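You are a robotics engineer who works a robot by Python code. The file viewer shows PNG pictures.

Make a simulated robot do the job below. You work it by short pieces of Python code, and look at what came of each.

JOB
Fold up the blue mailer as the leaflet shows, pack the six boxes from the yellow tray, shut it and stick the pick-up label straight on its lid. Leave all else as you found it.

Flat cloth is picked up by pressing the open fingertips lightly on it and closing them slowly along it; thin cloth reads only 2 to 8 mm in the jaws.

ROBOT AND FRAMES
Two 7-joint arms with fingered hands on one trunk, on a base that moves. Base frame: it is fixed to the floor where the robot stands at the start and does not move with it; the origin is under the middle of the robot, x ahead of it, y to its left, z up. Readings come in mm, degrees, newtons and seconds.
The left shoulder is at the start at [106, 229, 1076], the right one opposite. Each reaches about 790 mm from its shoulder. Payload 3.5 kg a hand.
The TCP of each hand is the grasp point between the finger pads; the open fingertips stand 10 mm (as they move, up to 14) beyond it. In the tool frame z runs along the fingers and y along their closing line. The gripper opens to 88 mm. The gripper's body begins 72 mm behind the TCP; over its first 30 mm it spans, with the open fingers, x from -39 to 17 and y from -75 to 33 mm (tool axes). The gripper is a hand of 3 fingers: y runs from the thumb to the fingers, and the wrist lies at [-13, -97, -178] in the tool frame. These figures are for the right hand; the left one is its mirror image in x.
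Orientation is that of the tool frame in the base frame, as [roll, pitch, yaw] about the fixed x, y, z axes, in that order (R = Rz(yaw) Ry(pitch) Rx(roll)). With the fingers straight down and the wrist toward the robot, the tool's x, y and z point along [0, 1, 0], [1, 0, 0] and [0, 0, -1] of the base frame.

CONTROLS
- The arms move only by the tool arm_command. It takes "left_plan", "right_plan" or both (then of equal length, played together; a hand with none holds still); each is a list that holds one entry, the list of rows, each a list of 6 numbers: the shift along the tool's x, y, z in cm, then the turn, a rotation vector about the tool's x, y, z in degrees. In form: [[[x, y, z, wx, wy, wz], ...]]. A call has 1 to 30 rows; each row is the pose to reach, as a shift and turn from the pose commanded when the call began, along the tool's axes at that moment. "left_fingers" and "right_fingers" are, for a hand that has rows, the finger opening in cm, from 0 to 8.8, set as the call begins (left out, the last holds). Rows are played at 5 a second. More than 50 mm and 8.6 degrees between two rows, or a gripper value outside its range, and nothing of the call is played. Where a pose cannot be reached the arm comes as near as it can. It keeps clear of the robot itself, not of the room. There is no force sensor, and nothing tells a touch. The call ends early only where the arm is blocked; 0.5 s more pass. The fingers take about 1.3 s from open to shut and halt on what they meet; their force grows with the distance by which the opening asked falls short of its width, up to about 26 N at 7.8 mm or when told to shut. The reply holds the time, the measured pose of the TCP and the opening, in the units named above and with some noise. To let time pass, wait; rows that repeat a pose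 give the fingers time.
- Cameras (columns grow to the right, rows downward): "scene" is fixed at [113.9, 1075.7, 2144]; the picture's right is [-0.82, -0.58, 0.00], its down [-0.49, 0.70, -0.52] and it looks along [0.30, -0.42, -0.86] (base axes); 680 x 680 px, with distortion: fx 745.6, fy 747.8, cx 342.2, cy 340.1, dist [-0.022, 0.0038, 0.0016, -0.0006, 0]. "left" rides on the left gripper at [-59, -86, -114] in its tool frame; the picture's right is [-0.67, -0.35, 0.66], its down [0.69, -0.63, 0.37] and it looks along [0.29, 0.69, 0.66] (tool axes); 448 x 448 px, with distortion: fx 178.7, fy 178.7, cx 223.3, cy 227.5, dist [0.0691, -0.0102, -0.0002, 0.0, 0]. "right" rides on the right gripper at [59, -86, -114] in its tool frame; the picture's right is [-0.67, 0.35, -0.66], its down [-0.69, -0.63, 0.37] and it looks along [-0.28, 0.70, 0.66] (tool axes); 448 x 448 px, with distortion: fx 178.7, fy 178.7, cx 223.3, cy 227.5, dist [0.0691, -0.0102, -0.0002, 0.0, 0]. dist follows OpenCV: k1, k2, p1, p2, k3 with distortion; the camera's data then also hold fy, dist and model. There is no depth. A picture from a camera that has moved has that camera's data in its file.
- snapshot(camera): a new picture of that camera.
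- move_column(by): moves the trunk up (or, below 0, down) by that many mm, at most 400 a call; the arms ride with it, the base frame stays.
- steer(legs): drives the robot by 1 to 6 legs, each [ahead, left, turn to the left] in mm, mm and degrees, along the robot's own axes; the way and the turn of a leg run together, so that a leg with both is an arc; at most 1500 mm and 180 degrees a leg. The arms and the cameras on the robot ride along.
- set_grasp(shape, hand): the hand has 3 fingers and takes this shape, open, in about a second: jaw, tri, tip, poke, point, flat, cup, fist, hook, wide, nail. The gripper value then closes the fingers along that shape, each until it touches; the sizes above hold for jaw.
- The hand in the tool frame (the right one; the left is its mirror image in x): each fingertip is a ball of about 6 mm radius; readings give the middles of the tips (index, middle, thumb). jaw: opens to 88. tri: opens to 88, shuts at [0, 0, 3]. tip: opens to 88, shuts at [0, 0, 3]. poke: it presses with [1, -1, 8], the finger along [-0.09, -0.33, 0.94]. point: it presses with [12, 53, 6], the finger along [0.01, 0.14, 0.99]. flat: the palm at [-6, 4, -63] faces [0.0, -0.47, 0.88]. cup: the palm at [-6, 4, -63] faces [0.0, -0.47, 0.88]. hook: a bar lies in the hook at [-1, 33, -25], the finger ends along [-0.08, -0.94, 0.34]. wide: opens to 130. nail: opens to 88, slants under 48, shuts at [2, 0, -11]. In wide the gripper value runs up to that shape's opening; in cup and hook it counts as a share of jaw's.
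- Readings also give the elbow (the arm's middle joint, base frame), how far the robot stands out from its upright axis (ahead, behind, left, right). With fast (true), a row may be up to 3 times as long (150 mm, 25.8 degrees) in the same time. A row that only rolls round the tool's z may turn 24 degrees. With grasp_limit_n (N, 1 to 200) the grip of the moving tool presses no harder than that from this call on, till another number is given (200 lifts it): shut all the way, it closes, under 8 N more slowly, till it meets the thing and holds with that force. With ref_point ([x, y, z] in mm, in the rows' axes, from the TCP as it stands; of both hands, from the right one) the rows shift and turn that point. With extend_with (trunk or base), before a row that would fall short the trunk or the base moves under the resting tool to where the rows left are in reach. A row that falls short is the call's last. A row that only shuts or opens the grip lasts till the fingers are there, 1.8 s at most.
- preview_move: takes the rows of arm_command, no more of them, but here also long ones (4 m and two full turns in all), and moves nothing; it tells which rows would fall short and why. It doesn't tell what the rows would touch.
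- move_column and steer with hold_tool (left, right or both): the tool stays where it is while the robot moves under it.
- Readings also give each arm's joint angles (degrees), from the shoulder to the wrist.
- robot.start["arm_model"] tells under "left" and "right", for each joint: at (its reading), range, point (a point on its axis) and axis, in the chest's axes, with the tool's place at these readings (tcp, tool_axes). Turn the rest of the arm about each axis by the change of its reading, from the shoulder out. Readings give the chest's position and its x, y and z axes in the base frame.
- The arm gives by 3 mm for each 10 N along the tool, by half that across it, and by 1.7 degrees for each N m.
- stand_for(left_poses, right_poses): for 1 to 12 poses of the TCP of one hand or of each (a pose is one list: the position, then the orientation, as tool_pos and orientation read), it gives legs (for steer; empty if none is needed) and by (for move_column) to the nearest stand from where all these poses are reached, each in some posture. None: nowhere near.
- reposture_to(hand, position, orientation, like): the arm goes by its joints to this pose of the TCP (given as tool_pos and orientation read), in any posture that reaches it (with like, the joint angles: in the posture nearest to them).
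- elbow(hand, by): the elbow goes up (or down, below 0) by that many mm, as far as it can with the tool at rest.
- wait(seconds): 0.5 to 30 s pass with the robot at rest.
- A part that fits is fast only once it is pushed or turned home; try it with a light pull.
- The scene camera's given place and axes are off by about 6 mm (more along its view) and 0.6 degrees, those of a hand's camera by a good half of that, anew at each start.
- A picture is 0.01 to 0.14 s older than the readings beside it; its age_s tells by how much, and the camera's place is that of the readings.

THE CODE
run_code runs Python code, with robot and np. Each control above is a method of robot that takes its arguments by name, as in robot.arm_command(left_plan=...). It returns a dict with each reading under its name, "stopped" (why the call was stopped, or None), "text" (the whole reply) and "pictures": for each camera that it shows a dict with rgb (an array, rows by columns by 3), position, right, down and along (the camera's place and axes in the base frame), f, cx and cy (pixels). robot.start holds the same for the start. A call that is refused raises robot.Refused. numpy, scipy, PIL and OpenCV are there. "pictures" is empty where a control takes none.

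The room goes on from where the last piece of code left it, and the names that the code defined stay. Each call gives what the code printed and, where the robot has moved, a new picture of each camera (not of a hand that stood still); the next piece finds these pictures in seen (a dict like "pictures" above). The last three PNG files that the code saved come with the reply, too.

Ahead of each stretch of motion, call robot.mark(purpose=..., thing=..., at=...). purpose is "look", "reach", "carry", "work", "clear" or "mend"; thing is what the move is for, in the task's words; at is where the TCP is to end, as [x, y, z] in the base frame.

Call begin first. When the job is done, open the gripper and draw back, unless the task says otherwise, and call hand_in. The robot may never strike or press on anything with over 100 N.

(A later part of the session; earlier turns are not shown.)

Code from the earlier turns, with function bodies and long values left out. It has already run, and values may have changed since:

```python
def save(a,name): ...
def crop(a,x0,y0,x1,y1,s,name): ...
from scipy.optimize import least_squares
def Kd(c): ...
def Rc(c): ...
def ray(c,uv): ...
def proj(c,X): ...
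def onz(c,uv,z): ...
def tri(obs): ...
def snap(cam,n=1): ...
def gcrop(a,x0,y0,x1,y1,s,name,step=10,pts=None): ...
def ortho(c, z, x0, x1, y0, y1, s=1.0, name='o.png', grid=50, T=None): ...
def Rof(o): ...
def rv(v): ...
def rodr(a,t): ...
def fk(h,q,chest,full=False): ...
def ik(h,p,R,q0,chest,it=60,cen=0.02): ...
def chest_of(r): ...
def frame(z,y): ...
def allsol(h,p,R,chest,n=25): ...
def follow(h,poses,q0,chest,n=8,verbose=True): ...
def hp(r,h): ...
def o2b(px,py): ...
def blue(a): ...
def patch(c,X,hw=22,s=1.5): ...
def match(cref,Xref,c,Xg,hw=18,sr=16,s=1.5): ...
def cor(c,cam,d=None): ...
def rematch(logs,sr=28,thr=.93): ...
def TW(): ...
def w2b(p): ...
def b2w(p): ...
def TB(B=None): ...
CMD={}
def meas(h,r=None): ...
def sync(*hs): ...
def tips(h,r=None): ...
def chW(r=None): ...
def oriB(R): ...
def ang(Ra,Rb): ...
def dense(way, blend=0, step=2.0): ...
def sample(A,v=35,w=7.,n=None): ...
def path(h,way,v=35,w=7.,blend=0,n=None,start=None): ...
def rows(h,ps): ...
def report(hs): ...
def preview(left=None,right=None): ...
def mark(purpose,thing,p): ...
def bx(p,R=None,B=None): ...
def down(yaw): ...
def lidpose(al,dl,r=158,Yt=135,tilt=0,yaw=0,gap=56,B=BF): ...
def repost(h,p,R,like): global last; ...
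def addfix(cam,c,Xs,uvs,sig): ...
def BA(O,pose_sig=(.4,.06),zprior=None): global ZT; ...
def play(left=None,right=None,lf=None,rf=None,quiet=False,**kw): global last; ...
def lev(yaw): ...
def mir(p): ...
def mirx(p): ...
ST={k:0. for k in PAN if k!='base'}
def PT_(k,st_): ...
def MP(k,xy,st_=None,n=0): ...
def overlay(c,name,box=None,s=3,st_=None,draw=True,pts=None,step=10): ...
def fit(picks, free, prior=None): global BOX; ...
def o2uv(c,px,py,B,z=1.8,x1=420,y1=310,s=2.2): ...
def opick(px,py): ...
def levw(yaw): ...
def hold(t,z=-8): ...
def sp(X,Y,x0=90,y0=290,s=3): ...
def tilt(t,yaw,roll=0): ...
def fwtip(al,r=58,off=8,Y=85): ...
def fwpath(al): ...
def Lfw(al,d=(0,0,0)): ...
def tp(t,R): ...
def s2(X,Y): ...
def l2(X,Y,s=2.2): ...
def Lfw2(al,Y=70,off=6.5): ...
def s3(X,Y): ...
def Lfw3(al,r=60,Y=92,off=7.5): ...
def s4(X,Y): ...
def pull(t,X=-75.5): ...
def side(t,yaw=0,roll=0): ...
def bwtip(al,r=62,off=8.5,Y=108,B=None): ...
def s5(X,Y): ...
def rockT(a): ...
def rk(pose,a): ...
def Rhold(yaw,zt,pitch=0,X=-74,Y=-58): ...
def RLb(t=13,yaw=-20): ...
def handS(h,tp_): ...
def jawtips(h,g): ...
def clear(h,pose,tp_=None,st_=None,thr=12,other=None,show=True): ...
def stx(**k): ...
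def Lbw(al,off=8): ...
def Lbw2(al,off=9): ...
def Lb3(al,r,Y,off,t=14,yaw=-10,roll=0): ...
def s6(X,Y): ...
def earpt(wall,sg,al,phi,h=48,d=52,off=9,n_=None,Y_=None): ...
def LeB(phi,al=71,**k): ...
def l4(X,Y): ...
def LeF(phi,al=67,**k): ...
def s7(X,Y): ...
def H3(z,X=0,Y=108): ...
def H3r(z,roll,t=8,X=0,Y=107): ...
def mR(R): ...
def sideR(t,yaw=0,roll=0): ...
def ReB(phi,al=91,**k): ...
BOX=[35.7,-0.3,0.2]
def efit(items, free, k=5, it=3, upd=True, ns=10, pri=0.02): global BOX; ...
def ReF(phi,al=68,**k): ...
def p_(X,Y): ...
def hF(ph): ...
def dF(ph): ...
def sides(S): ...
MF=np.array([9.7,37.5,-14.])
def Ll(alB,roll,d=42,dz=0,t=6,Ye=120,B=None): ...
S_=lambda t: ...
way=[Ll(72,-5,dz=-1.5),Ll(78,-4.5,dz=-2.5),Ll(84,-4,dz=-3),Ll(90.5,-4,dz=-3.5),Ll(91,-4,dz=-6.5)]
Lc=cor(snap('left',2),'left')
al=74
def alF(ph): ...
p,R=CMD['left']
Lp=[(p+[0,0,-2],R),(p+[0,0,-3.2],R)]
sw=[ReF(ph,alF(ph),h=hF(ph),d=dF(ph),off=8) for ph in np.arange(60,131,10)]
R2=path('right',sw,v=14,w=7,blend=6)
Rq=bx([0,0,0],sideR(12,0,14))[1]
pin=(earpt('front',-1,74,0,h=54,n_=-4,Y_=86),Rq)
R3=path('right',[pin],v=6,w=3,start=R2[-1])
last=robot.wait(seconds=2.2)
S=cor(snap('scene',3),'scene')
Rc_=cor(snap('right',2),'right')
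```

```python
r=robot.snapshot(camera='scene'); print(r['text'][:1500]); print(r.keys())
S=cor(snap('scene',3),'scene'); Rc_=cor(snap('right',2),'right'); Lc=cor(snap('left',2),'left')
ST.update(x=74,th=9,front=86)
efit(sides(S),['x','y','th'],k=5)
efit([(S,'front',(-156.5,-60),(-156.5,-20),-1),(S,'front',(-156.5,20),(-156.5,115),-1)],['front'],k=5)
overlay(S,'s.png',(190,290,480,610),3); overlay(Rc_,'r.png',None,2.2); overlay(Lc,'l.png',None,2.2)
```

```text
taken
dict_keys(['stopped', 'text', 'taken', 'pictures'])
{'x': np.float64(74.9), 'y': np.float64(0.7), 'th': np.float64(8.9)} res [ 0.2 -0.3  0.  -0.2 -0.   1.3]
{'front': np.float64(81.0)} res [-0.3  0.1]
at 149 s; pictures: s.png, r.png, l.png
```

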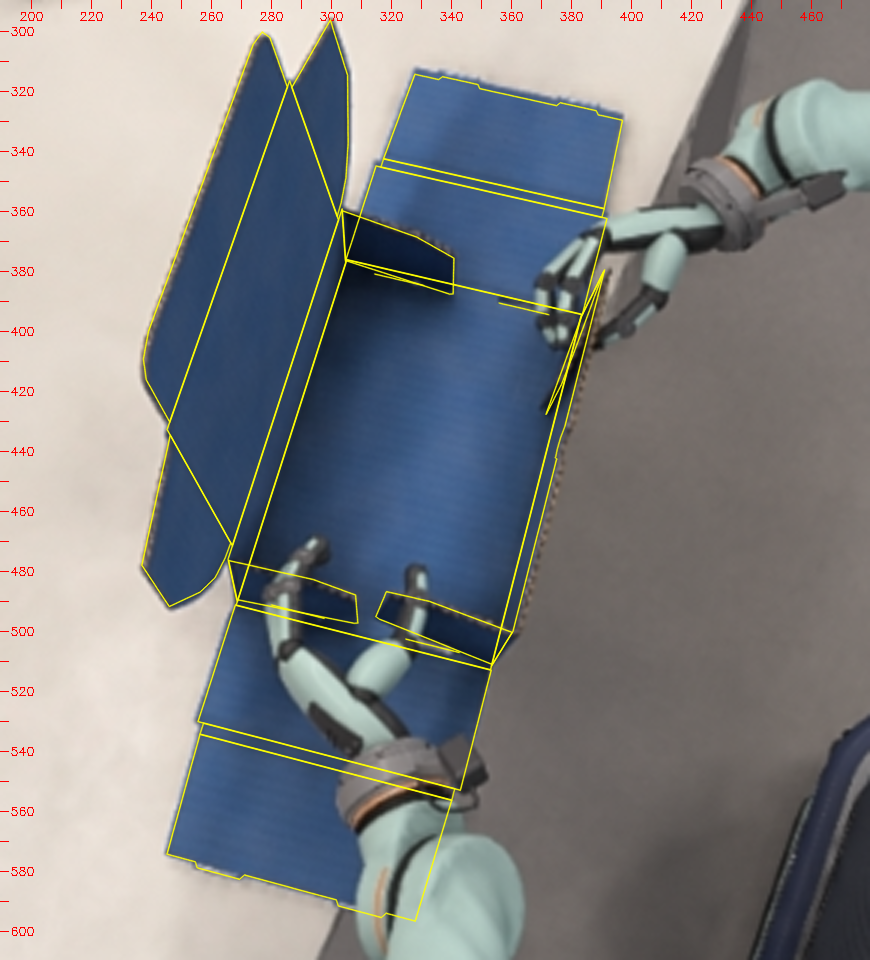

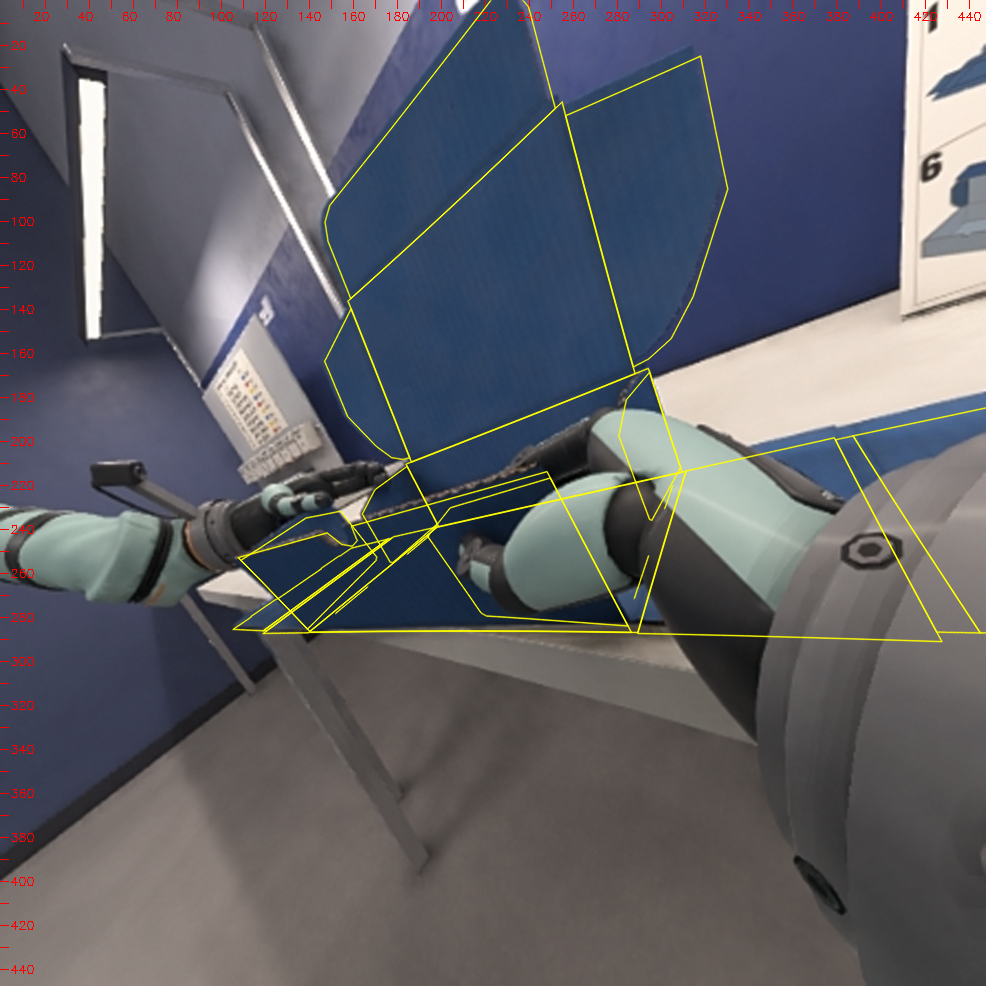

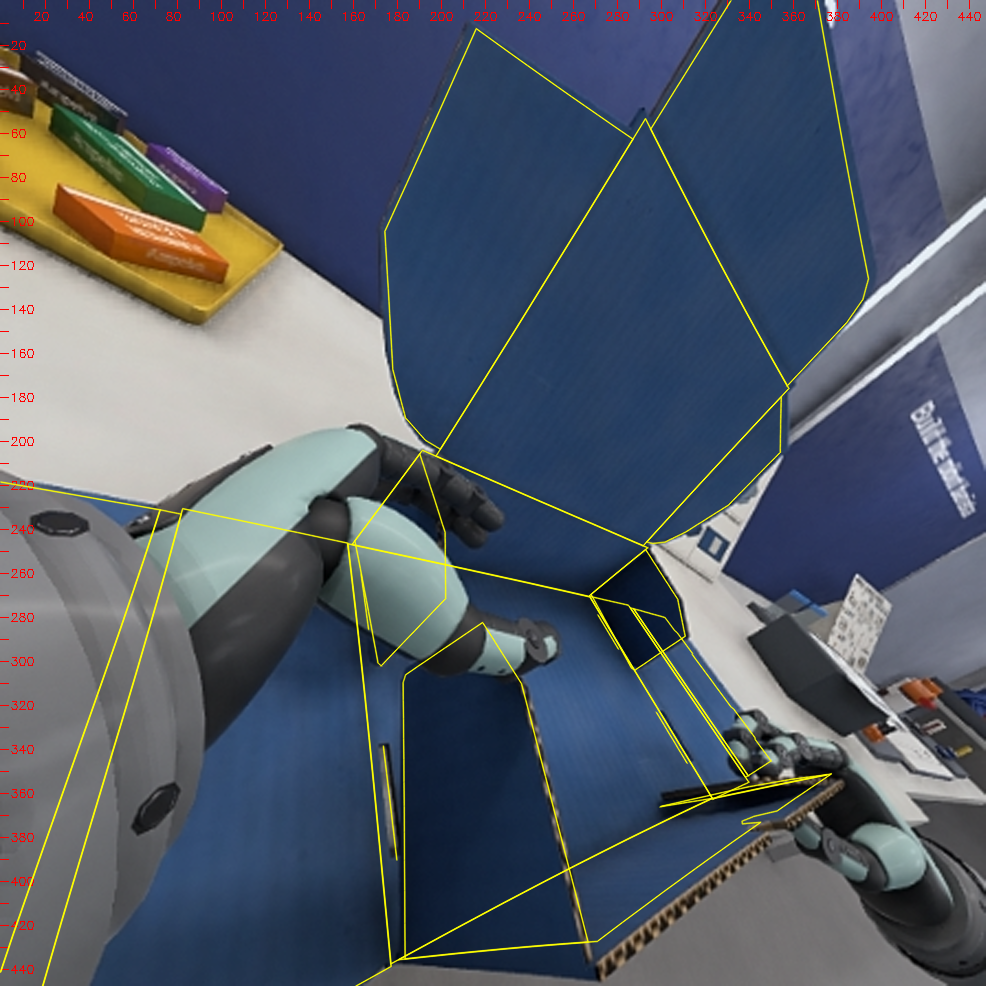

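```python
B0=list(BOX); B1=[33,0,-1.0]
def inv_bx(p,R,B): Z=rv([0,0,B[2]]); return Z.T@(p-[B[0],B[1],0]),Z.T@R
def rollabout(pose,ang,pt):
    p,R=pose; R2=R@rv([0,0,ang]); return p+R@pt-R2@pt,R2
lp=rollabout((CMD['left'][0]+[0,0,4.5],CMD['left'][1]),-3,MF)
lb=inv_bx(*lp,B0); rb=inv_bx(*CMD['right'],B0); print(lb[0],rb[0])
Lw=[];Rw=[]
for t in np.linspace(0,1,6)[1:]:
    B=np.array(B0)*(1-t)+np.array(B1)*t; u=min(1,t*2.5)
    Lw.append(bx(*lb,B)); Rw.append(bx(rb[0]+np.array([-11,0,-5.5])*u,rb[1],B))
Rp=path('right',Rw,n=9,blend=4); Lp=path('left',Lw,n=8,blend=2,start=lp)
Lp=[lp]+Lp
preview(left=Lp,right=Rp)
mark('mend','mailer, back to the table edge',Rp[-1][0])
play(left=Lp,right=Rp)
S=cor(snap('scene',3),'scene'); Rc_=cor(snap('right',2),'right'); Lc=cor(snap('left',2),'left')
ST.update(x=35,y=0,th=-.5,front=72)
efit(sides(S),['x','y','th'],k=6)
efit([(S,'front',(-156.5,-60),(-156.5,-20),-1),(S,'front',(-156.5,20),(-156.5,115),-1)],['front'],k=5)
overlay(S,'s.png',(190,290,480,610),3); overlay(Rc_,'r.png',None,2.2); overlay(Lc,'l.png',None,2.2)
```

```text
[  0.62 107.13  84.86] [-107.27  -80.41   52.31]
every row is in reach
t 151.7 rows 9
left W[ 36.8 108.   88.4] gap 47.6 q[ 69  77 -77 117  80  16  79] dev [1.3 0.9 3.5] rot [ 0.2 -0.4  0.1]
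    tipsW [[66.9, 102.9, 90.0], [65.6, 104.4, 76.3], [6.7, 107.4, 92.4]] tool [[-5.5, 29.9, 3.5], [8.3, 30.1, 3.5], [-0.8, -30.3, 1.7]]
right W[-83.8 -78.9  46.2] gap 10.7 q[  5  45 -20 133  74 -15  42] dev [ 2.9 -0.5 -0.7] rot [ 0.2 -0.5  0.1]
    tipsW [[-63.5, -74.7, 56.3], [-58.1, -77.6, 43.6], [-76.9, -78.9, 47.3]] tool [[5.6, 22.1, 3.0], [-8.3, 24.3, 3.0], [-0.6, 6.9, 0.1]]
{'x': np.float64(38.2), 'y': np.float64(1.6), 'th': np.float64(-2.4)} res [ 0.2 -0.3 -0.1  0.2 -0.1 -0. ]
{'front': np.float64(64.7)} res [-0. -0.]
at 152 s; pictures: scene, right, left, s.png, r.png, l.png
```

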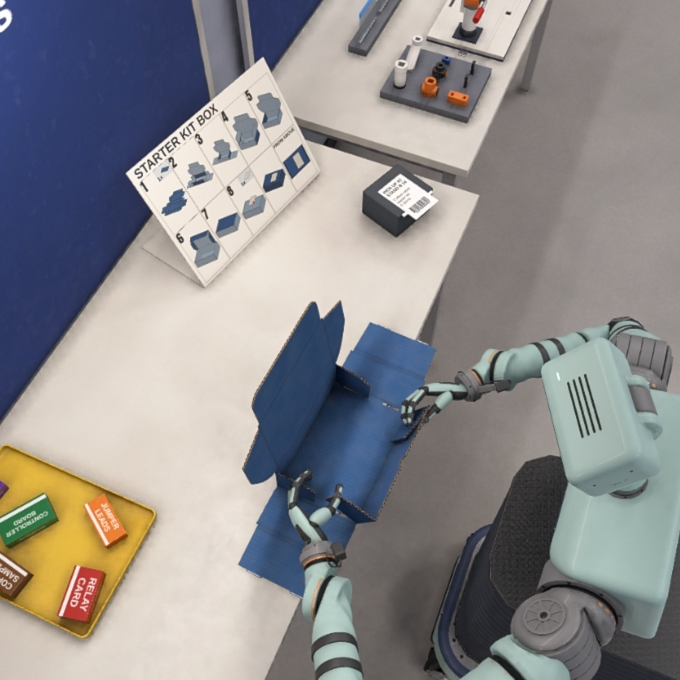

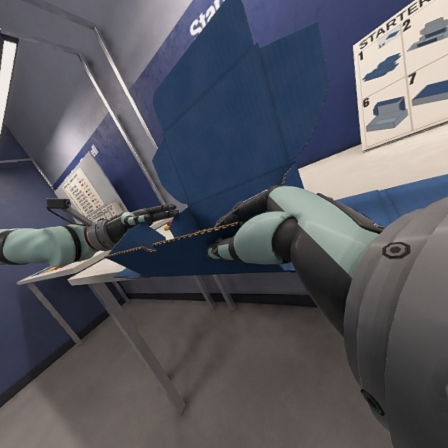

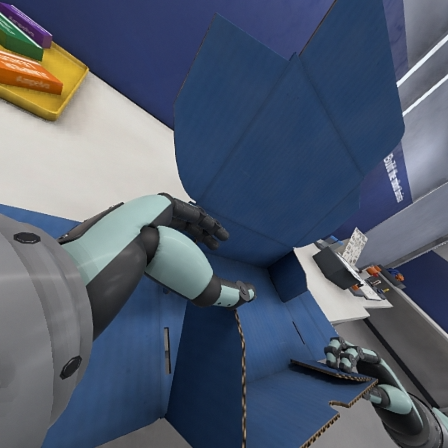

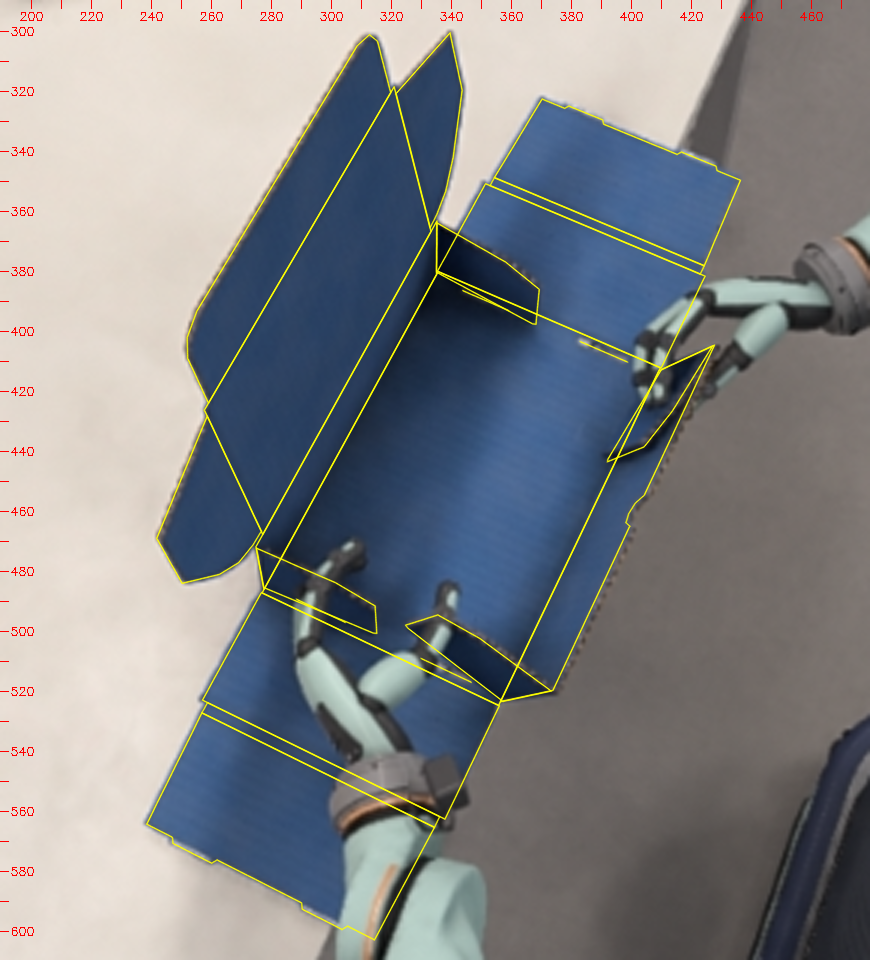

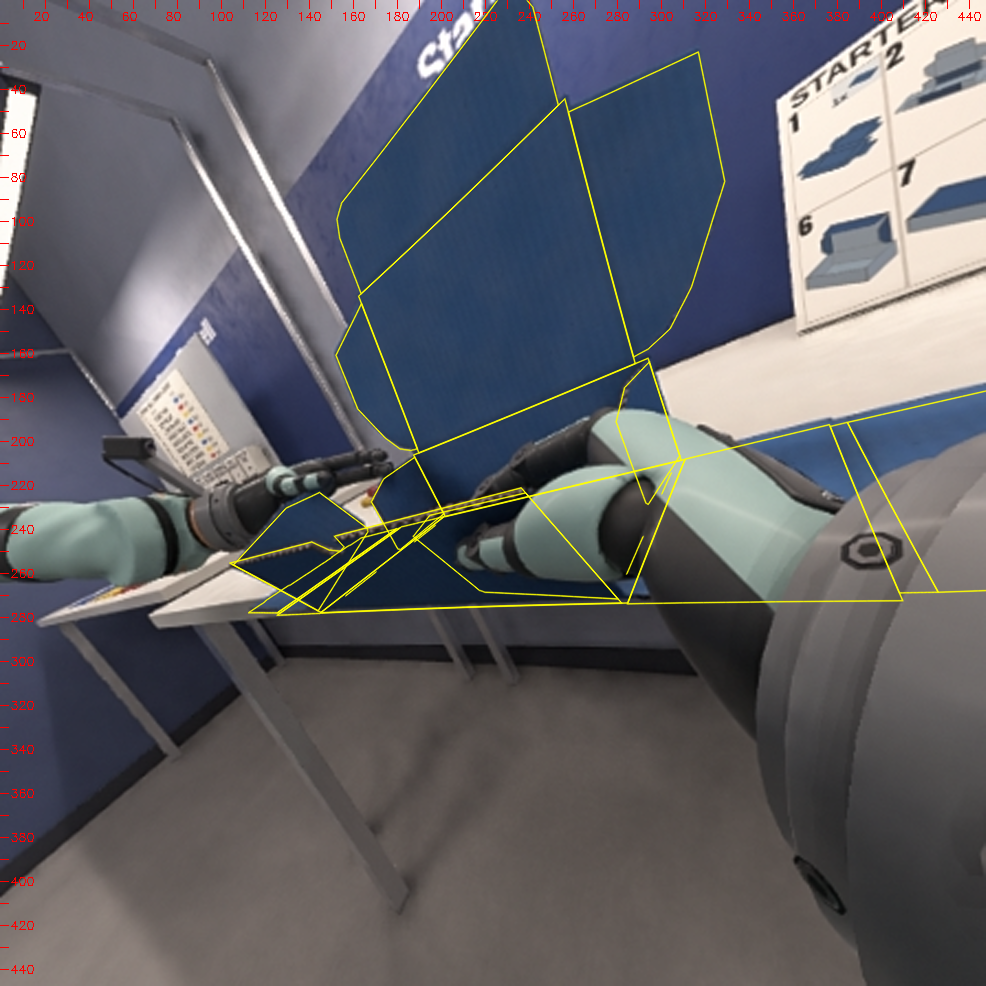

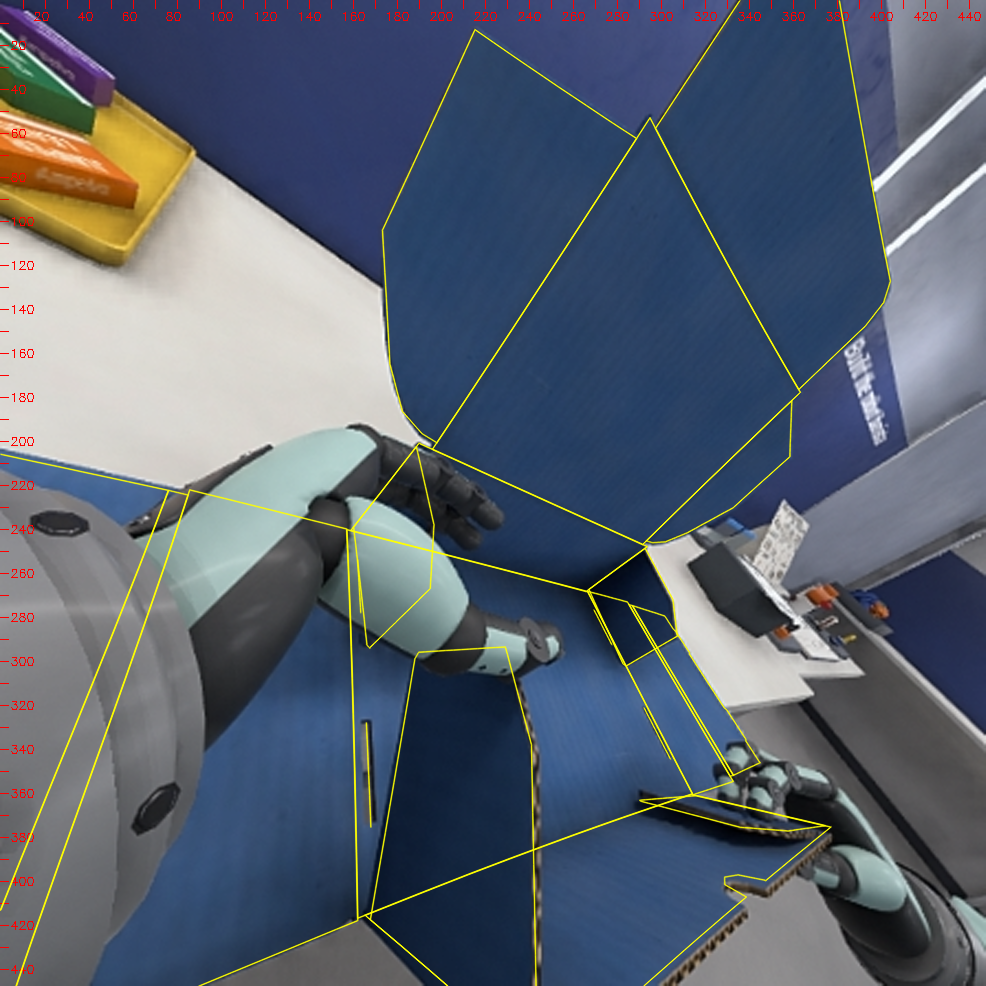

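```python
rb=inv_bx(*CMD['right'],BOX); cpt=np.array([0,14.,0]); c0=rb[0]+rb[1]@cpt; hinge=np.array([-81.5,0,1.5]); print(c0)
Rw=[]
for a in np.linspace(0,27,7)[1:]:
    c=hinge+rv([0,a,0])@(c0-hinge)+[0,0,-2.0*min(1,a/12)]; R=rv([0,a*.6,0])@rb[1]; Rw.append(bx(c-R@cpt,R))
print(Rw[-1][0])
p,R=CMD['left']; Lp=[(p+[2.5,0,-1],R),(p+[3,0,-4.5],R)]
Rp=[CMD['right']]+path('right',Rw,n=7,blend=2)
clear('right',Rw[-1],np.array(last['right_fingertips']),stx(front=90))
preview(left=Lp+[Lp[-1]]*6,right=Rp)
mark('work','front wall of the mailer',Rp[-1][0])
play(left=Lp,right=Rp)
S=cor(snap('scene',3),'scene'); Lc=cor(snap('left',2),'left')
ST.update(front=88)
efit(sides(S),['x','y','th'],k=6)
efit([(S,'front',(-156.5,-60),(-156.5,-20),-1),(S,'front',(-156.5,20),(-156.5,115),-1)],['front'],k=5)
overlay(S,'s.png',(190,290,480,610),3); overlay(Lc,'l.png',None,2.2)
```

```text
[-107.8   -84.5    50.12]
[-62.13 -79.36  55.37]
    idxT-eFR -4, midT-eFR -3, idx-eFR -2, idxT-front -1, mid-eFR 0, thbT-front 1, midT-front 1, idx-front 2, mid-front 3, thb-front 3, thbT-eFR 4, thb-eFR 6
every row is in reach
t 153.9 rows 8
left W[ 39.5 108.6  86.5] gap 48.3 q[ 69  76 -78 115  78  17  80] dev [1.1 1.5 6.1] rot [ 0.1 -1.   0.1]
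    tipsW [[69.6, 103.4, 88.4], [67.5, 106.4, 74.6], [9.0, 107.3, 88.9]] tool [[-5.5, 29.9, 3.5], [8.7, 29.1, 2.1], [0.5, -30.6, 2.5]]
right W[-61.  -79.7  54.8] gap 10.6 q[ 10  41 -14 134  70 -38  74] dev [ 1.2 -0.3 -0.6] rot [-0.5 -0.4  0. ]
    tipsW [[-37.1, -75.8, 58.7], [-37.9, -79.7, 44.1], [-54.1, -77.9, 54.9]] tool [[5.5, 23.7, 2.7], [-9.6, 23.4, 2.0], [0.8, 6.9, 1.6]]
{'x': np.float64(37.8), 'y': np.float64(1.6), 'th': np.float64(-2.6)} res [ 0.3 -0.2 -0.   0.   0.   0. ]
{'front': np.float64(91.6)} res [-1.2  0.3]
at 154 s; pictures: scene, right, s.png, l.png
```

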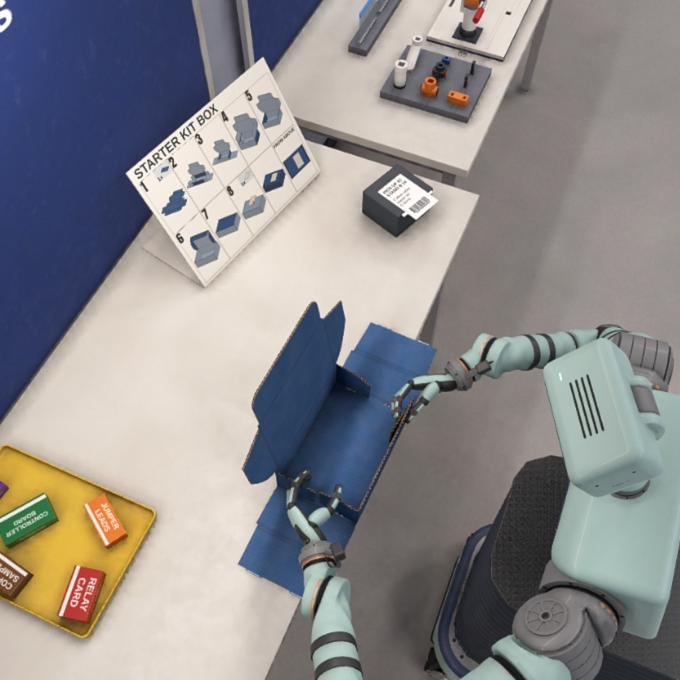

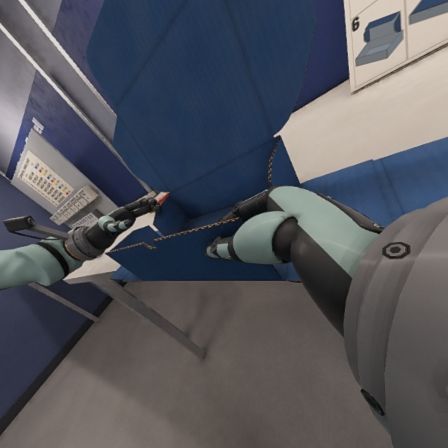

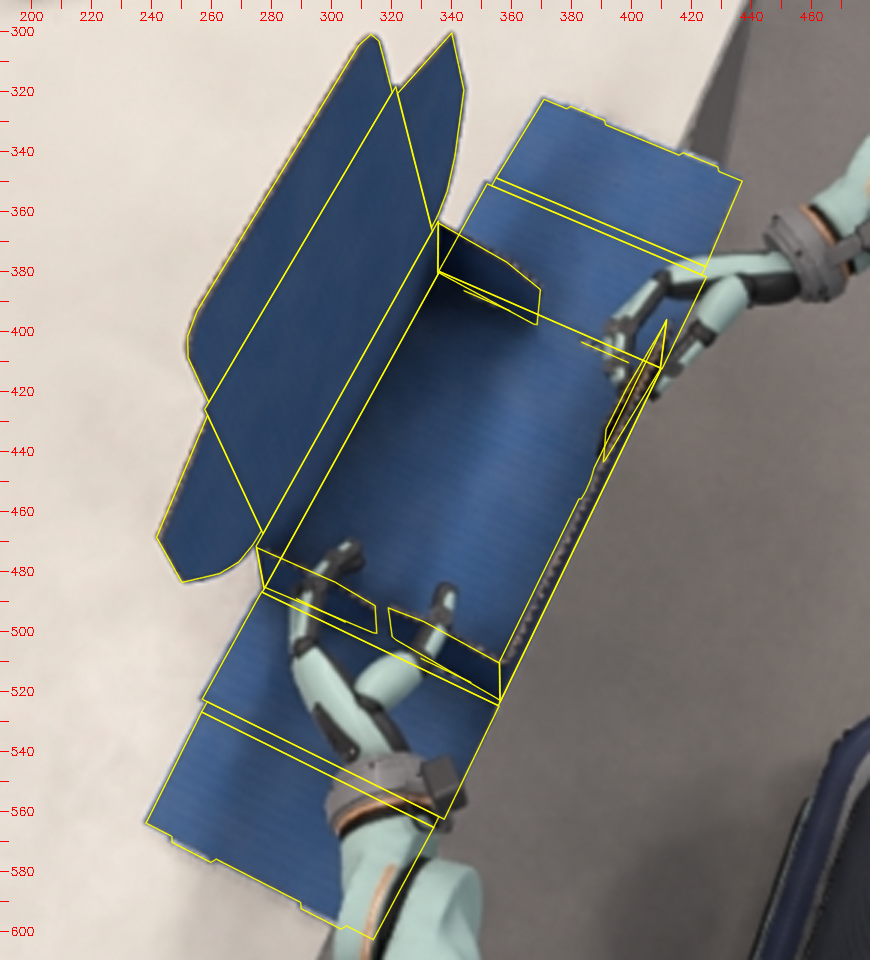

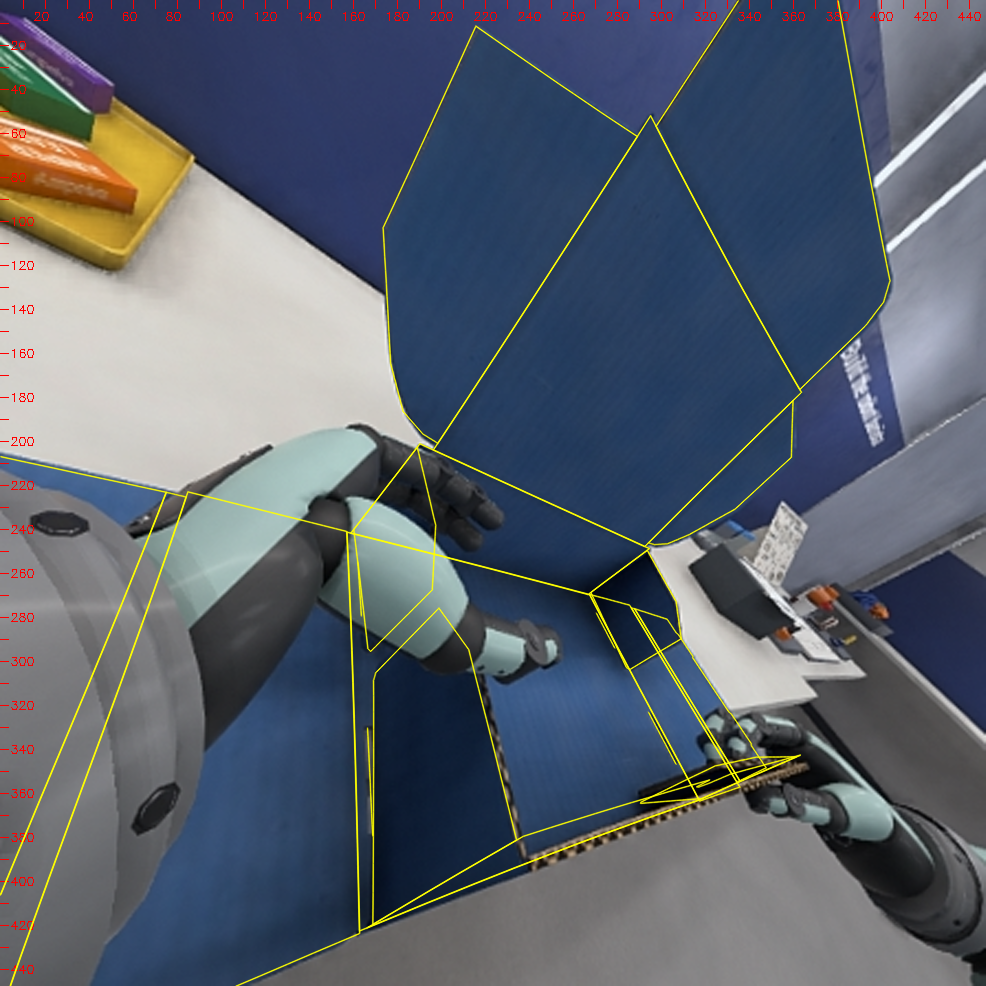

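```python
Lw=[rollabout(CMD['left'],a,MF) for a in(4,8,11,12)]
p,R=CMD['right']; Rp=[(p+[1.2,0,0],R),(p+[2.2,0,0],R)]
mark('work','left front ear of the mailer',Lw[-1][0])
play(left=Lw,right=Rp)
S=cor(snap('scene',3),'scene'); Lc=cor(snap('left',2),'left')
ST.update(front=90)
efit(sides(S),['x','y','th'],k=4)
overlay(S,'s.png',(190,290,480,610),3); overlay(Lc,'l.png',None,2.2)
```

```text
t 155.2 rows 4
left W[ 36.  107.8  77.9] gap 48.5 q[ 65  74 -77 112  67  27  74] dev [-0.4 -0.2  5.3] rot [ 0.1 -0.6  0.3]
    tipsW [[65.0, 102.1, 85.8], [68.8, 103.0, 70.9], [6.0, 106.3, 75.8]] tool [[-5.5, 29.9, 3.5], [9.7, 32.2, 4.0], [-1.2, -29.9, 3.1]]
right W[-57.2 -79.   55.7] gap 10.2 q[ 10  40 -13 133  71 -39  74] dev [2.8 0.3 0.3] rot [-0.5 -0.4  0. ]
    tipsW [[-34.1, -75.2, 58.8], [-34.1, -79.1, 45.0], [-50.2, -77.3, 55.8]] tool [[4.7, 22.9, 2.9], [-9.6, 23.4, 2.0], [0.8, 6.9, 1.6]]
{'x': np.float64(38.5), 'y': np.float64(1.3), 'th': np.float64(-2.5)} res [ 0.  -0.2  0.   0.  -0.   0.4]
at 155 s; pictures: scene, left, s.png, l.png
```

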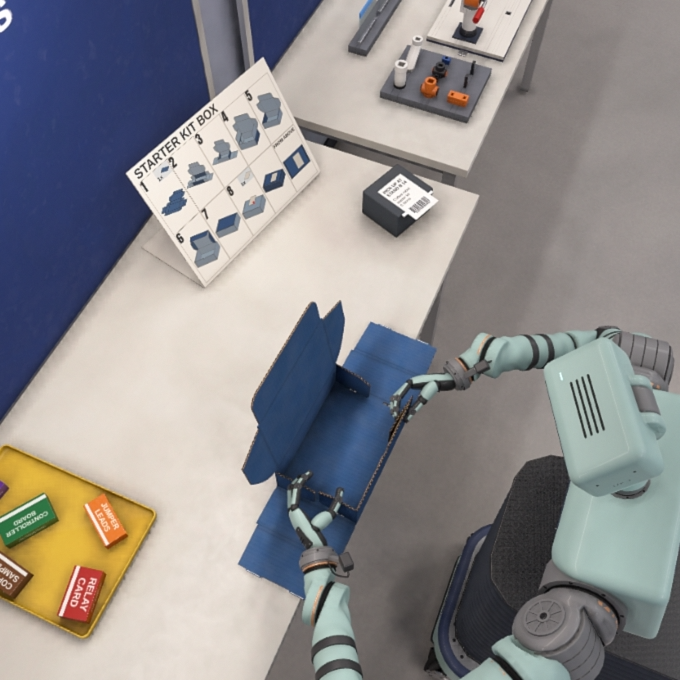

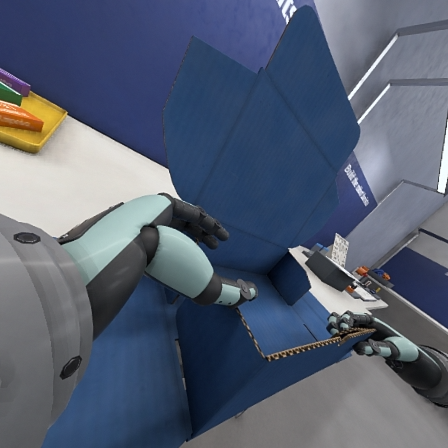

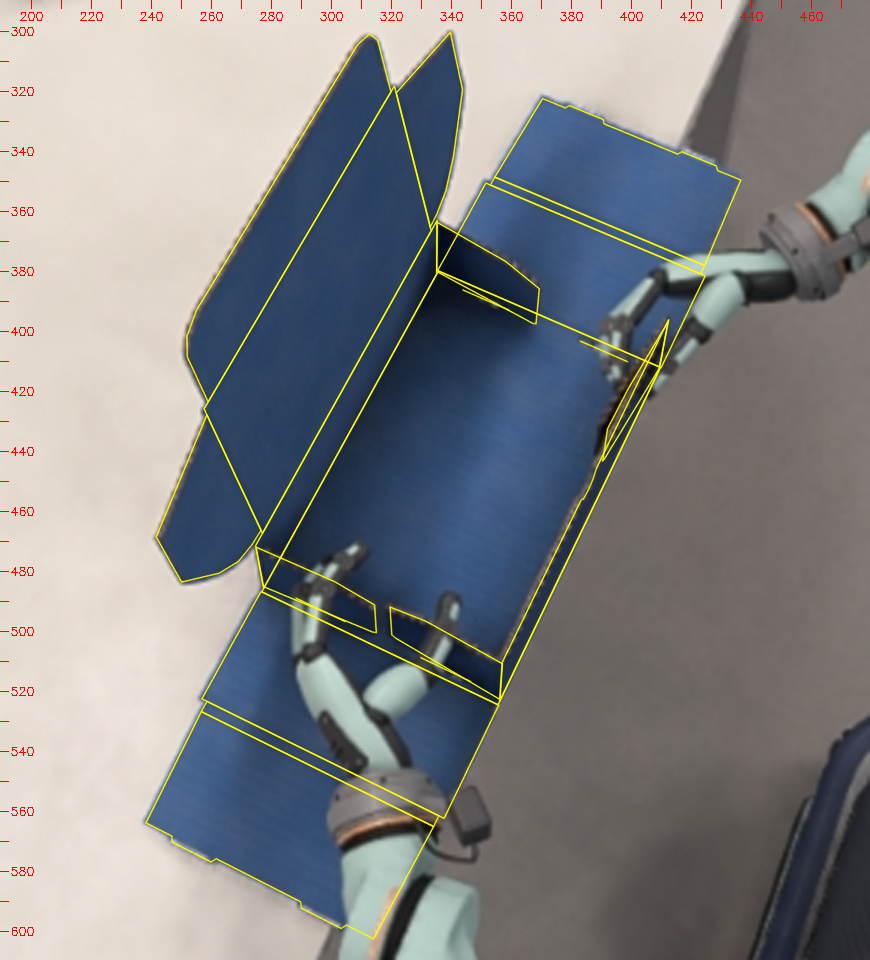

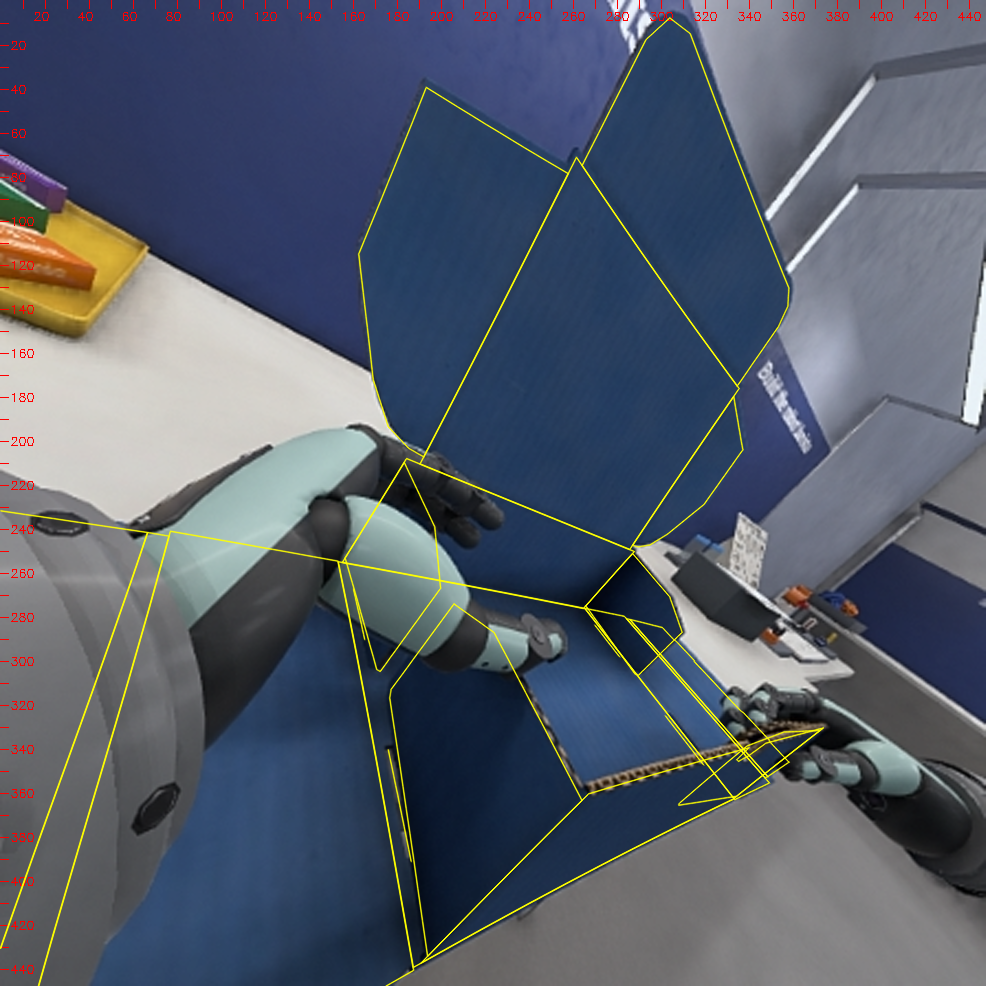

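```python
ST.update(front=90,eFR=95,eBR=95)
def curl(F,s=50):
    # natural curl of a side panel under a normal push at s on the inner wall; F in deg per mm of lever
    a=b=c=0
    c=F*s; b=F*(s+7*np.cos(np.radians(c))); a=F*(s+7*np.cos(np.radians(c))+75.5*np.cos(np.radians(b+c))); return a,b,c
def chain(a,b,c,s,off=7.5):
    A,B_,C=np.radians([a,a+b,a+b+c]); e=lambda t:np.array([np.cos(t),np.sin(t)])
    return np.array([125,1.5])+75.5*e(A)+7*e(B_)+s*e(C)+off*e(C-np.pi/2)
for F in(0,.08,.16,.25,.35,.45,.6,.75,.9): print(F,np.round(curl(F)),chain(*curl(F),50).round(),chain(*curl(F),72.5,0).round())
G=60; Fp=np.array([-2,G/2+6.3,3.]); Tp=np.array([0,-G/2-6.3,2.])
def RF(X,u,z,t,yaw,roll,pt=None,sg=-1):
    R=tilt(t,90-yaw,roll); pt=Fp if pt is None else pt
    if sg>0: R=mR(R); pt=pt*[-1,1,1]
    return bx(np.array([X,sg*u,z])-R@pt,R)
r0,R0=CMD['right']; print(inv_bx(r0,R0,BOX))
WA=[bx([-78,-100,57],sideR(12,0,-2)),bx([-72,-160,58],sideR(12,0,-2)),RF(-75,235,42,12,8,72),RF(-92,275,0,10,16,55),RF(-70,268,-22,8,20,45),RF(-54,256,-17,8,20,40)]
Fs=[.0,.08,.16,.25,.35,.45,.6,.75]; WB=[];SB=[]
for F,X,t,yw,ro in zip(Fs,[-54,-54,-54,-54,-48,-36,-18,-5],[8,9,11,15,19,23,26,28],[20,20,20,18,15,11,6,2],[38,33,27,20,13,7,2,0]):
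    a,b,c=curl(F); u,z=chain(a,b,c,49); WB.append(RF(X,u,z,t,yw,ro)); SB.append(stx(oR=a,sR=b,iR=c))
for p in WA: print(p[0].round(),end=''); clear('right',p,G)
for p,s_ in zip(WB,SB): print(p[0].round(),end=''); clear('right',p,G,s_)
WC=[];
for a,t,s in[(55,30,52),(68,38,52),(80,48,52),(90,60,50),(90,75,46),(90,90,42)]:
    A=np.radians(a); u,z=125+s*np.cos(A)+7.5*np.sin(A),1.5+s*np.sin(A)-7.5*np.cos(A); WC.append(RF(-2,u,z,t,0,0,Tp))
    f=inv_bx(WC[-1][0]+WC[-1][1]@Fp,np.eye(3),BOX)[0]
    sol=least_squares(lambda x:chain(a,x[0],x[0],x[1])-[-f[1],f[2]],[45,50]).x
    print(a,t,'b=c',sol.round(),'tip',chain(a,sol[0],sol[0],75.5,0).round(),WC[-1][0].round(),end=''); clear('right',WC[-1],G,stx(oR=a,sR=sol[0],iR=sol[0]),other=('left',meas('left')))
print([ (j['at'],j['range']) for j in robot.start['arm_model']['right']['joints']] if 'joints' in robot.start['arm_model']['right'] else robot.start['arm_model']['right'])
o=follow('right',[('cur',r0,R0)]+[(str(i),p,R) for i,(p,R) in enumerate(WA+WB+WC)],np.array(last['right_joint angles']),chW())
preview(right=WA+WB+WC)
```

```text
0 [0. 0. 0.] [258.  -6.] [280.   2.]
0.08 [11.  5.  4.] [256.  26.] [274.  41.]
0.16 [21.  9.  8.] [246.  56.] [259.  76.]
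0.25 [31. 14. 12.] [228.  84.] [233. 107.]
0.35 [41. 20. 18.] [203. 104.] [200. 128.]
0.45 [48. 25. 22.] [179. 115.] [170. 137.]
0.6 [54. 34. 30.] [154. 117.] [137. 134.]
0.75 [52. 42. 38.] [143. 111.] [123. 123.]
0.9 [44. 49. 45.] [146. 100.] [124. 109.]
(array([-94.8 , -84.82,  55.37]), array([[ 0.03,  1.  , -0.05],
       [ 0.2 ,  0.05,  0.98],
       [ 0.98, -0.04, -0.2 ]]))
[-44. -95.  57.]    idx-eFR -7, mid-eFR -7
[ -40. -155.   58.]    
[ -82. -229.   34.]    
[ -97. -266.  -18.]    mid-iR 7, midT-iR 8
[ -71. -259.  -46.]    idx-iR 3, idxT-iR 11
[ -52. -249.  -43.]    idx-iR -5, mid-iR 6, idxT-iR 6
[ -51. -250.  -33.]    idx-iR -6, mid-iR -5, idxT-iR -5, midT-iR 4
[ -49. -250.   -2.]    idx-iR -7, idxT-iR -5, mid-iR 2, midT-iR 4
[ -46. -242.   25.]    idxT-iR -5, idx-iR -4, midT-iR 4, mid-iR 4
[ -43. -229.   51.]    idxT-iR -4, idx-iR -2, midT-iR 3, mid-iR 5
[ -32. -210.   71.]    idxT-iR -3, idx-iR -0, midT-iR 2, mid-iR 5
[ -15. -191.   82.]    idxT-iR -2, midT-iR 2, idx-iR 2, mid-iR 5
[   8. -170.   85.]    idxT-iR -0, midT-iR 1, idx-iR 4, mid-iR 5, thbT-oR 12
[  24. -162.   79.]    idxT-iR 0, midT-iR 1, idx-iR 5, mid-iR 5, thbT-oR 7, thb-oR 10, thbT-sR 10, thb-sR 11
55 30 b=c [48. 53.] tip [100. 106.] [  30. -143.   72.]    thbT-oR -0, idxT-iR 0, midT-iR 0, thb-oR 2, mid-iR 5, idx-iR 5, thb-sR 12
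68 38 b=c [45. 51.] tip [ 80. 106.] [  31. -129.   77.]    thbT-oR -0, idxT-iR 0, midT-iR 0, thb-oR 2, mid-iR 5, idx-iR 5
80 48 b=c [44. 50.] tip [60. 97.] [  31. -114.   77.]    thbT-oR -0, midT-iR 0, idxT-iR 0, thb-oR 3, mid-iR 5, idx-iR 5
90 60 b=c [46. 51.] tip [45. 78.] [  32. -101.   71.]    thbT-oR 0, midT-iR 0, idxT-iR 0, thb-oR 3, mid-iR 5, idx-iR 5, thbT-eFR 9, thbT-eBR 10, thb-eFR 12
90 75 b=c [56. 59.] tip [49. 52.] [ 32. -97.  59.]    thbT-oR -0, idxT-iR 0, midT-iR 0, thb-oR 2, mid-iR 5, idx-iR 5, thbT-eFR 9, thb-sR 10, thbT-eBR 10, thb-eFR 11, thb-eBR 12
90 90 b=c [64. 69.] tip [60. 33.] [ 32. -95.  46.]    thbT-oR -0, idxT-iR 0, midT-iR 0, thb-oR 1, thb-sR 1, mid-iR 4, idx-iR 5, thb-iR 5, thbT-eFR 9, thb-eFR 10, thbT-eBR 10, thb-eBR 11
{'at': [71.95, 113.1, -32.98, 130.97, -110.04, 81.66, -153.24], 'range': [[-66.0, 170.0], [-23.0, 147.0], [-147.0, 147.0], [2.0, 144.0], [-164.0, 164.0], [-164.0, 164.0], [-172.0, 172.0]], 'point': [[36.8, -173.0, 0.6], [55.7, -236.3, 13.8], [46.8, -321.3, 43.1], [48.3, -515.8, 129.3], [120.1, -468.3, 171.5], [246.1, -328.9, 221.3], [289.7, -328.9, 187.8]], 'axis': [[-0.0008, -0.9553, 0.2955], [-0.3072, -0.281, -0.9092], [-0.0988, -0.9408, 0.3241], [-0.6267, 0.3118, 0.7141], [0.6484, 0.717, 0.256], [0.1587, 0.7733, -0.6139], [0.7932, 0.0006, -0.6089]], 'slides': [False, False, False, False, False, False, False], 'tcp': [386.9, -316.1, 75.8], 'tool_axes': [[-0.0008, 1.0, 0.0], [0.9637, 0.0008, 0.2671], [0.2671, 0.0002, -0.9637]]}
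  cur      [ 10.  38. -12. 133.  73. -41.  72.] err 0.0 0.0 [-380. -415.   -0.]
  0        [ 10.  39. -10. 131.  72. -40.  73.] err 0.0 0.0 [-379. -418.    2.]
  1        [  6.  56.  -8. 128.  93. -25.  56.] err 0.0 0.0 [-385. -484.   70.]
  2        [ -6.  16.  22. 123. 120. -66.  17.] err 0.0 0.0 [-476. -330.  -32.]
  3        [ -2.   1.  36. 109. 137. -88.  -7.] err 0.0 0.0 [-462. -258.  -50.]
  4        [  6.  -3.  39.  97. 140. -95. -20.] err 0.0 0.0 [-423. -236.  -57.]
  5        [ 10.  -4.  40.  94. 141. -97. -24.] err 0.0 0.0 [-401. -233.  -59.]
  6        [ 11.  -3.  40.  96. 141. -98. -23.] err 0.0 0.0 [-398. -234.  -59.]
  7        [ 11.  -2.  40. 100. 142. -97. -23.] err 0.0 0.0 [-394. -241.  -59.]
  8        [ 12.  -0.  38. 105. 141. -96. -24.] err 0.0 0.0 [-389. -250.  -58.]
  9        [ 14.   3.  35. 108. 141. -97. -24.] err 0.0 0.0 [-375. -267.  -57.]
  10       [ 18.   7.  32. 108. 140. -98. -24.] err 0.0 0.0 [-349. -283.  -52.]
  11       [  24.   11.   28.  105.  141. -102.  -25.] err 0.0 0.0 [-314. -297.  -42.]
  12       [  32.   14.   25.   97.  143. -109.  -26.] err 0.0 0.0 [-271. -300.  -28.]
  13       [  37.   15.   23.   89.  146. -115.  -27.] err 0.0 0.0 [-244. -301.  -14.]
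  14       [  39.   15.   20.   87.  144. -115.  -28.] err 0.0 0.0 [-235. -296.  -10.]
  15       [  40.   19.   14.   92.  138. -110.  -26.] err 0.0 0.0 [-229. -313.   -2.]
  16       [  42.   25.    6.   96.  132. -104.  -23.] err 0.0 0.0 [-218. -337.   14.]
  17       [ 46.  33.  -5.  98. 125. -98. -19.] err 0.0 0.0 [-200. -364.   42.]
  18       [ 54.  43. -19. 100. 121. -94. -13.] err 0.0 0.0 [-175. -390.   90.]
  19       [ 65.  49. -37. 100. 118. -91.  -6.] err 0.0 0.0 [-146. -397.  146.]
every row is in reach
at 155 s; pictures: scene
```

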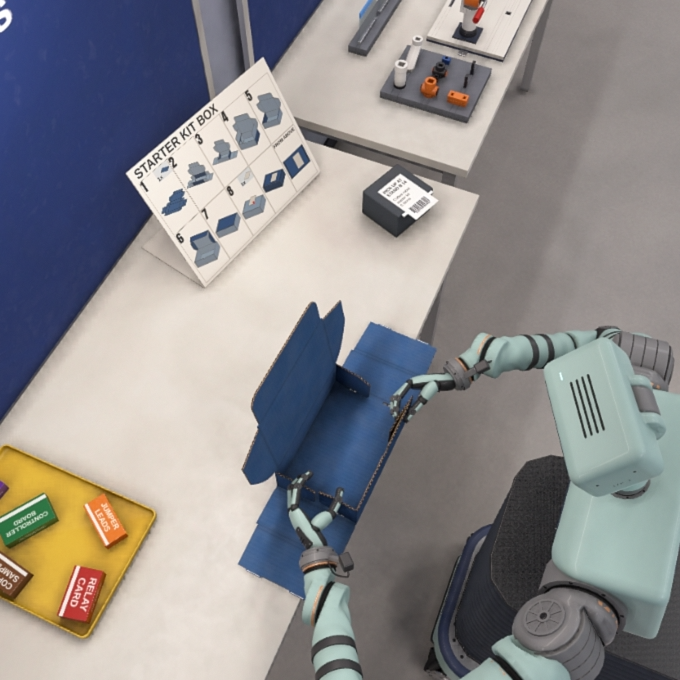

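```python
WA=[bx([-80,-98,57],sideR(12,0,-2)),bx([-73,-160,58],sideR(12,0,-2)),RF(-78,232,40,12,8,74),RF(-104,268,-4,10,15,56),RF(-88,266,-32,8,19,46),RF(-55,255,-27,8,20,40)]
RA=[CMD['right']]+path('right',WA,v=30,w=7.5,blend=14)
for i,p in enumerate(RA): print(i,p[0].round(),end=''); clear('right',p,G if i>2 else 30)
WB=[];SB=[]
for F,X,t,yw,ro in zip(Fs,[-54,-54,-54,-54,-50,-40,-22,-6],[8,9,12,17,23,29,33,35],[20,20,20,18,15,11,6,2],[38,33,27,20,13,7,2,0]):
    a,b,c=curl(F); u,z=chain(a,b,c,48); WB.append(RF(X,u,z,t,yw,ro)); SB.append(stx(oR=a,sR=b,iR=c))
WC=[]
for a,t,s in[(57,37,52),(69,44,52),(80,52,52),(90,62,51),(90,76,48),(90,90,46)]:
    A=np.radians(a); u,z=125+s*np.cos(A)+7.5*np.sin(A),1.5+s*np.sin(A)-7.5*np.cos(A); WC.append(RF(-2,u,z,t,0,0,Tp))
def armclear(h,poses,q0):
    o=follow(h,[(str(i),p,R) for i,(p,R) in enumerate(poses)],q0,chW(),verbose=False); out=[]
    for nm,q,e,a in o:
        J=fk(h,q,chW(),True)[2]; P=np.r_[np.linspace(J[3],J[4],5),np.linspace(J[4],J[5],12),np.linspace(J[5],J[6],4)]
        d=np.hypot(np.maximum(0,-P[:,0]),np.where(P[:,2]>0,P[:,2],np.minimum(0,P[:,2]+25))); out.append(round(d.min()))
    return out
print('forearm axis to table',armclear('right',[CMD['right']]+WA+WB+WC,np.array(last['right_joint angles'])))
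for p,s_ in zip(WB,SB): print(p[0].round(),end=''); clear('right',p,G,s_,thr=8)
preview(right=RA)
```

```text
0 [-60. -79.  55.]    idx-eFR -8, mid-eFR -6, midT-front -0, idxT-front 0, mid-front 2, idx-front 3
1 [-50. -90.  57.]    idx-eFR -7, mid-eFR -7, midT-front 11, idxT-front 11
2 [ -44. -116.   57.]    idx-eFR -6, midT-eFR -6, mid-eFR -4, idxT-eFR -4, thbT-front 10, thbT-eFR 11, thb-front 11
3 [ -42. -146.   58.]    
4 [ -52. -172.   52.]    
5 [ -67. -196.   43.]    
6 [ -82. -221.   34.]    
7 [ -93. -237.   14.]    midT-iR 12
8 [-103. -250.   -9.]    mid-iR 11, midT-iR 12
9 [-103. -258.  -32.]    
10 [ -86. -256.  -54.]    
11 [ -63. -250.  -53.]    idx-iR 6
12 [ -53. -248.  -53.]    idx-iR 4
forearm axis to table [143, 138, 135, 170, 195, 186, 151, 140, 127, 118, 108, 104, 104, 96, 82, 74, 93, 110, 128, 152, 181]
[ -51. -249.  -33.]    idx-iR -6, mid-iR -5, idxT-iR -5, midT-iR 4
[ -49. -249.   -3.]    idx-iR -7, idxT-iR -5, mid-iR 2, midT-iR 4
[ -47. -242.   25.]    idxT-iR -5, idx-iR -4, midT-iR 4, mid-iR 4
[ -43. -230.   51.]    idxT-iR -4, idx-iR -2, midT-iR 3, mid-iR 5
[ -35. -212.   71.]    idxT-iR -3, idx-iR -0, midT-iR 3, mid-iR 5
[ -20. -194.   83.]    idxT-iR -2, idx-iR 1, midT-iR 2, mid-iR 5
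[   3. -174.   87.]    idxT-iR -0, midT-iR 1, idx-iR 3, mid-iR 5
[  22. -166.   81.]    idxT-iR 0, midT-iR 1, idx-iR 4, mid-iR 5
every row is in reach
at 155 s; pictures: scene
```

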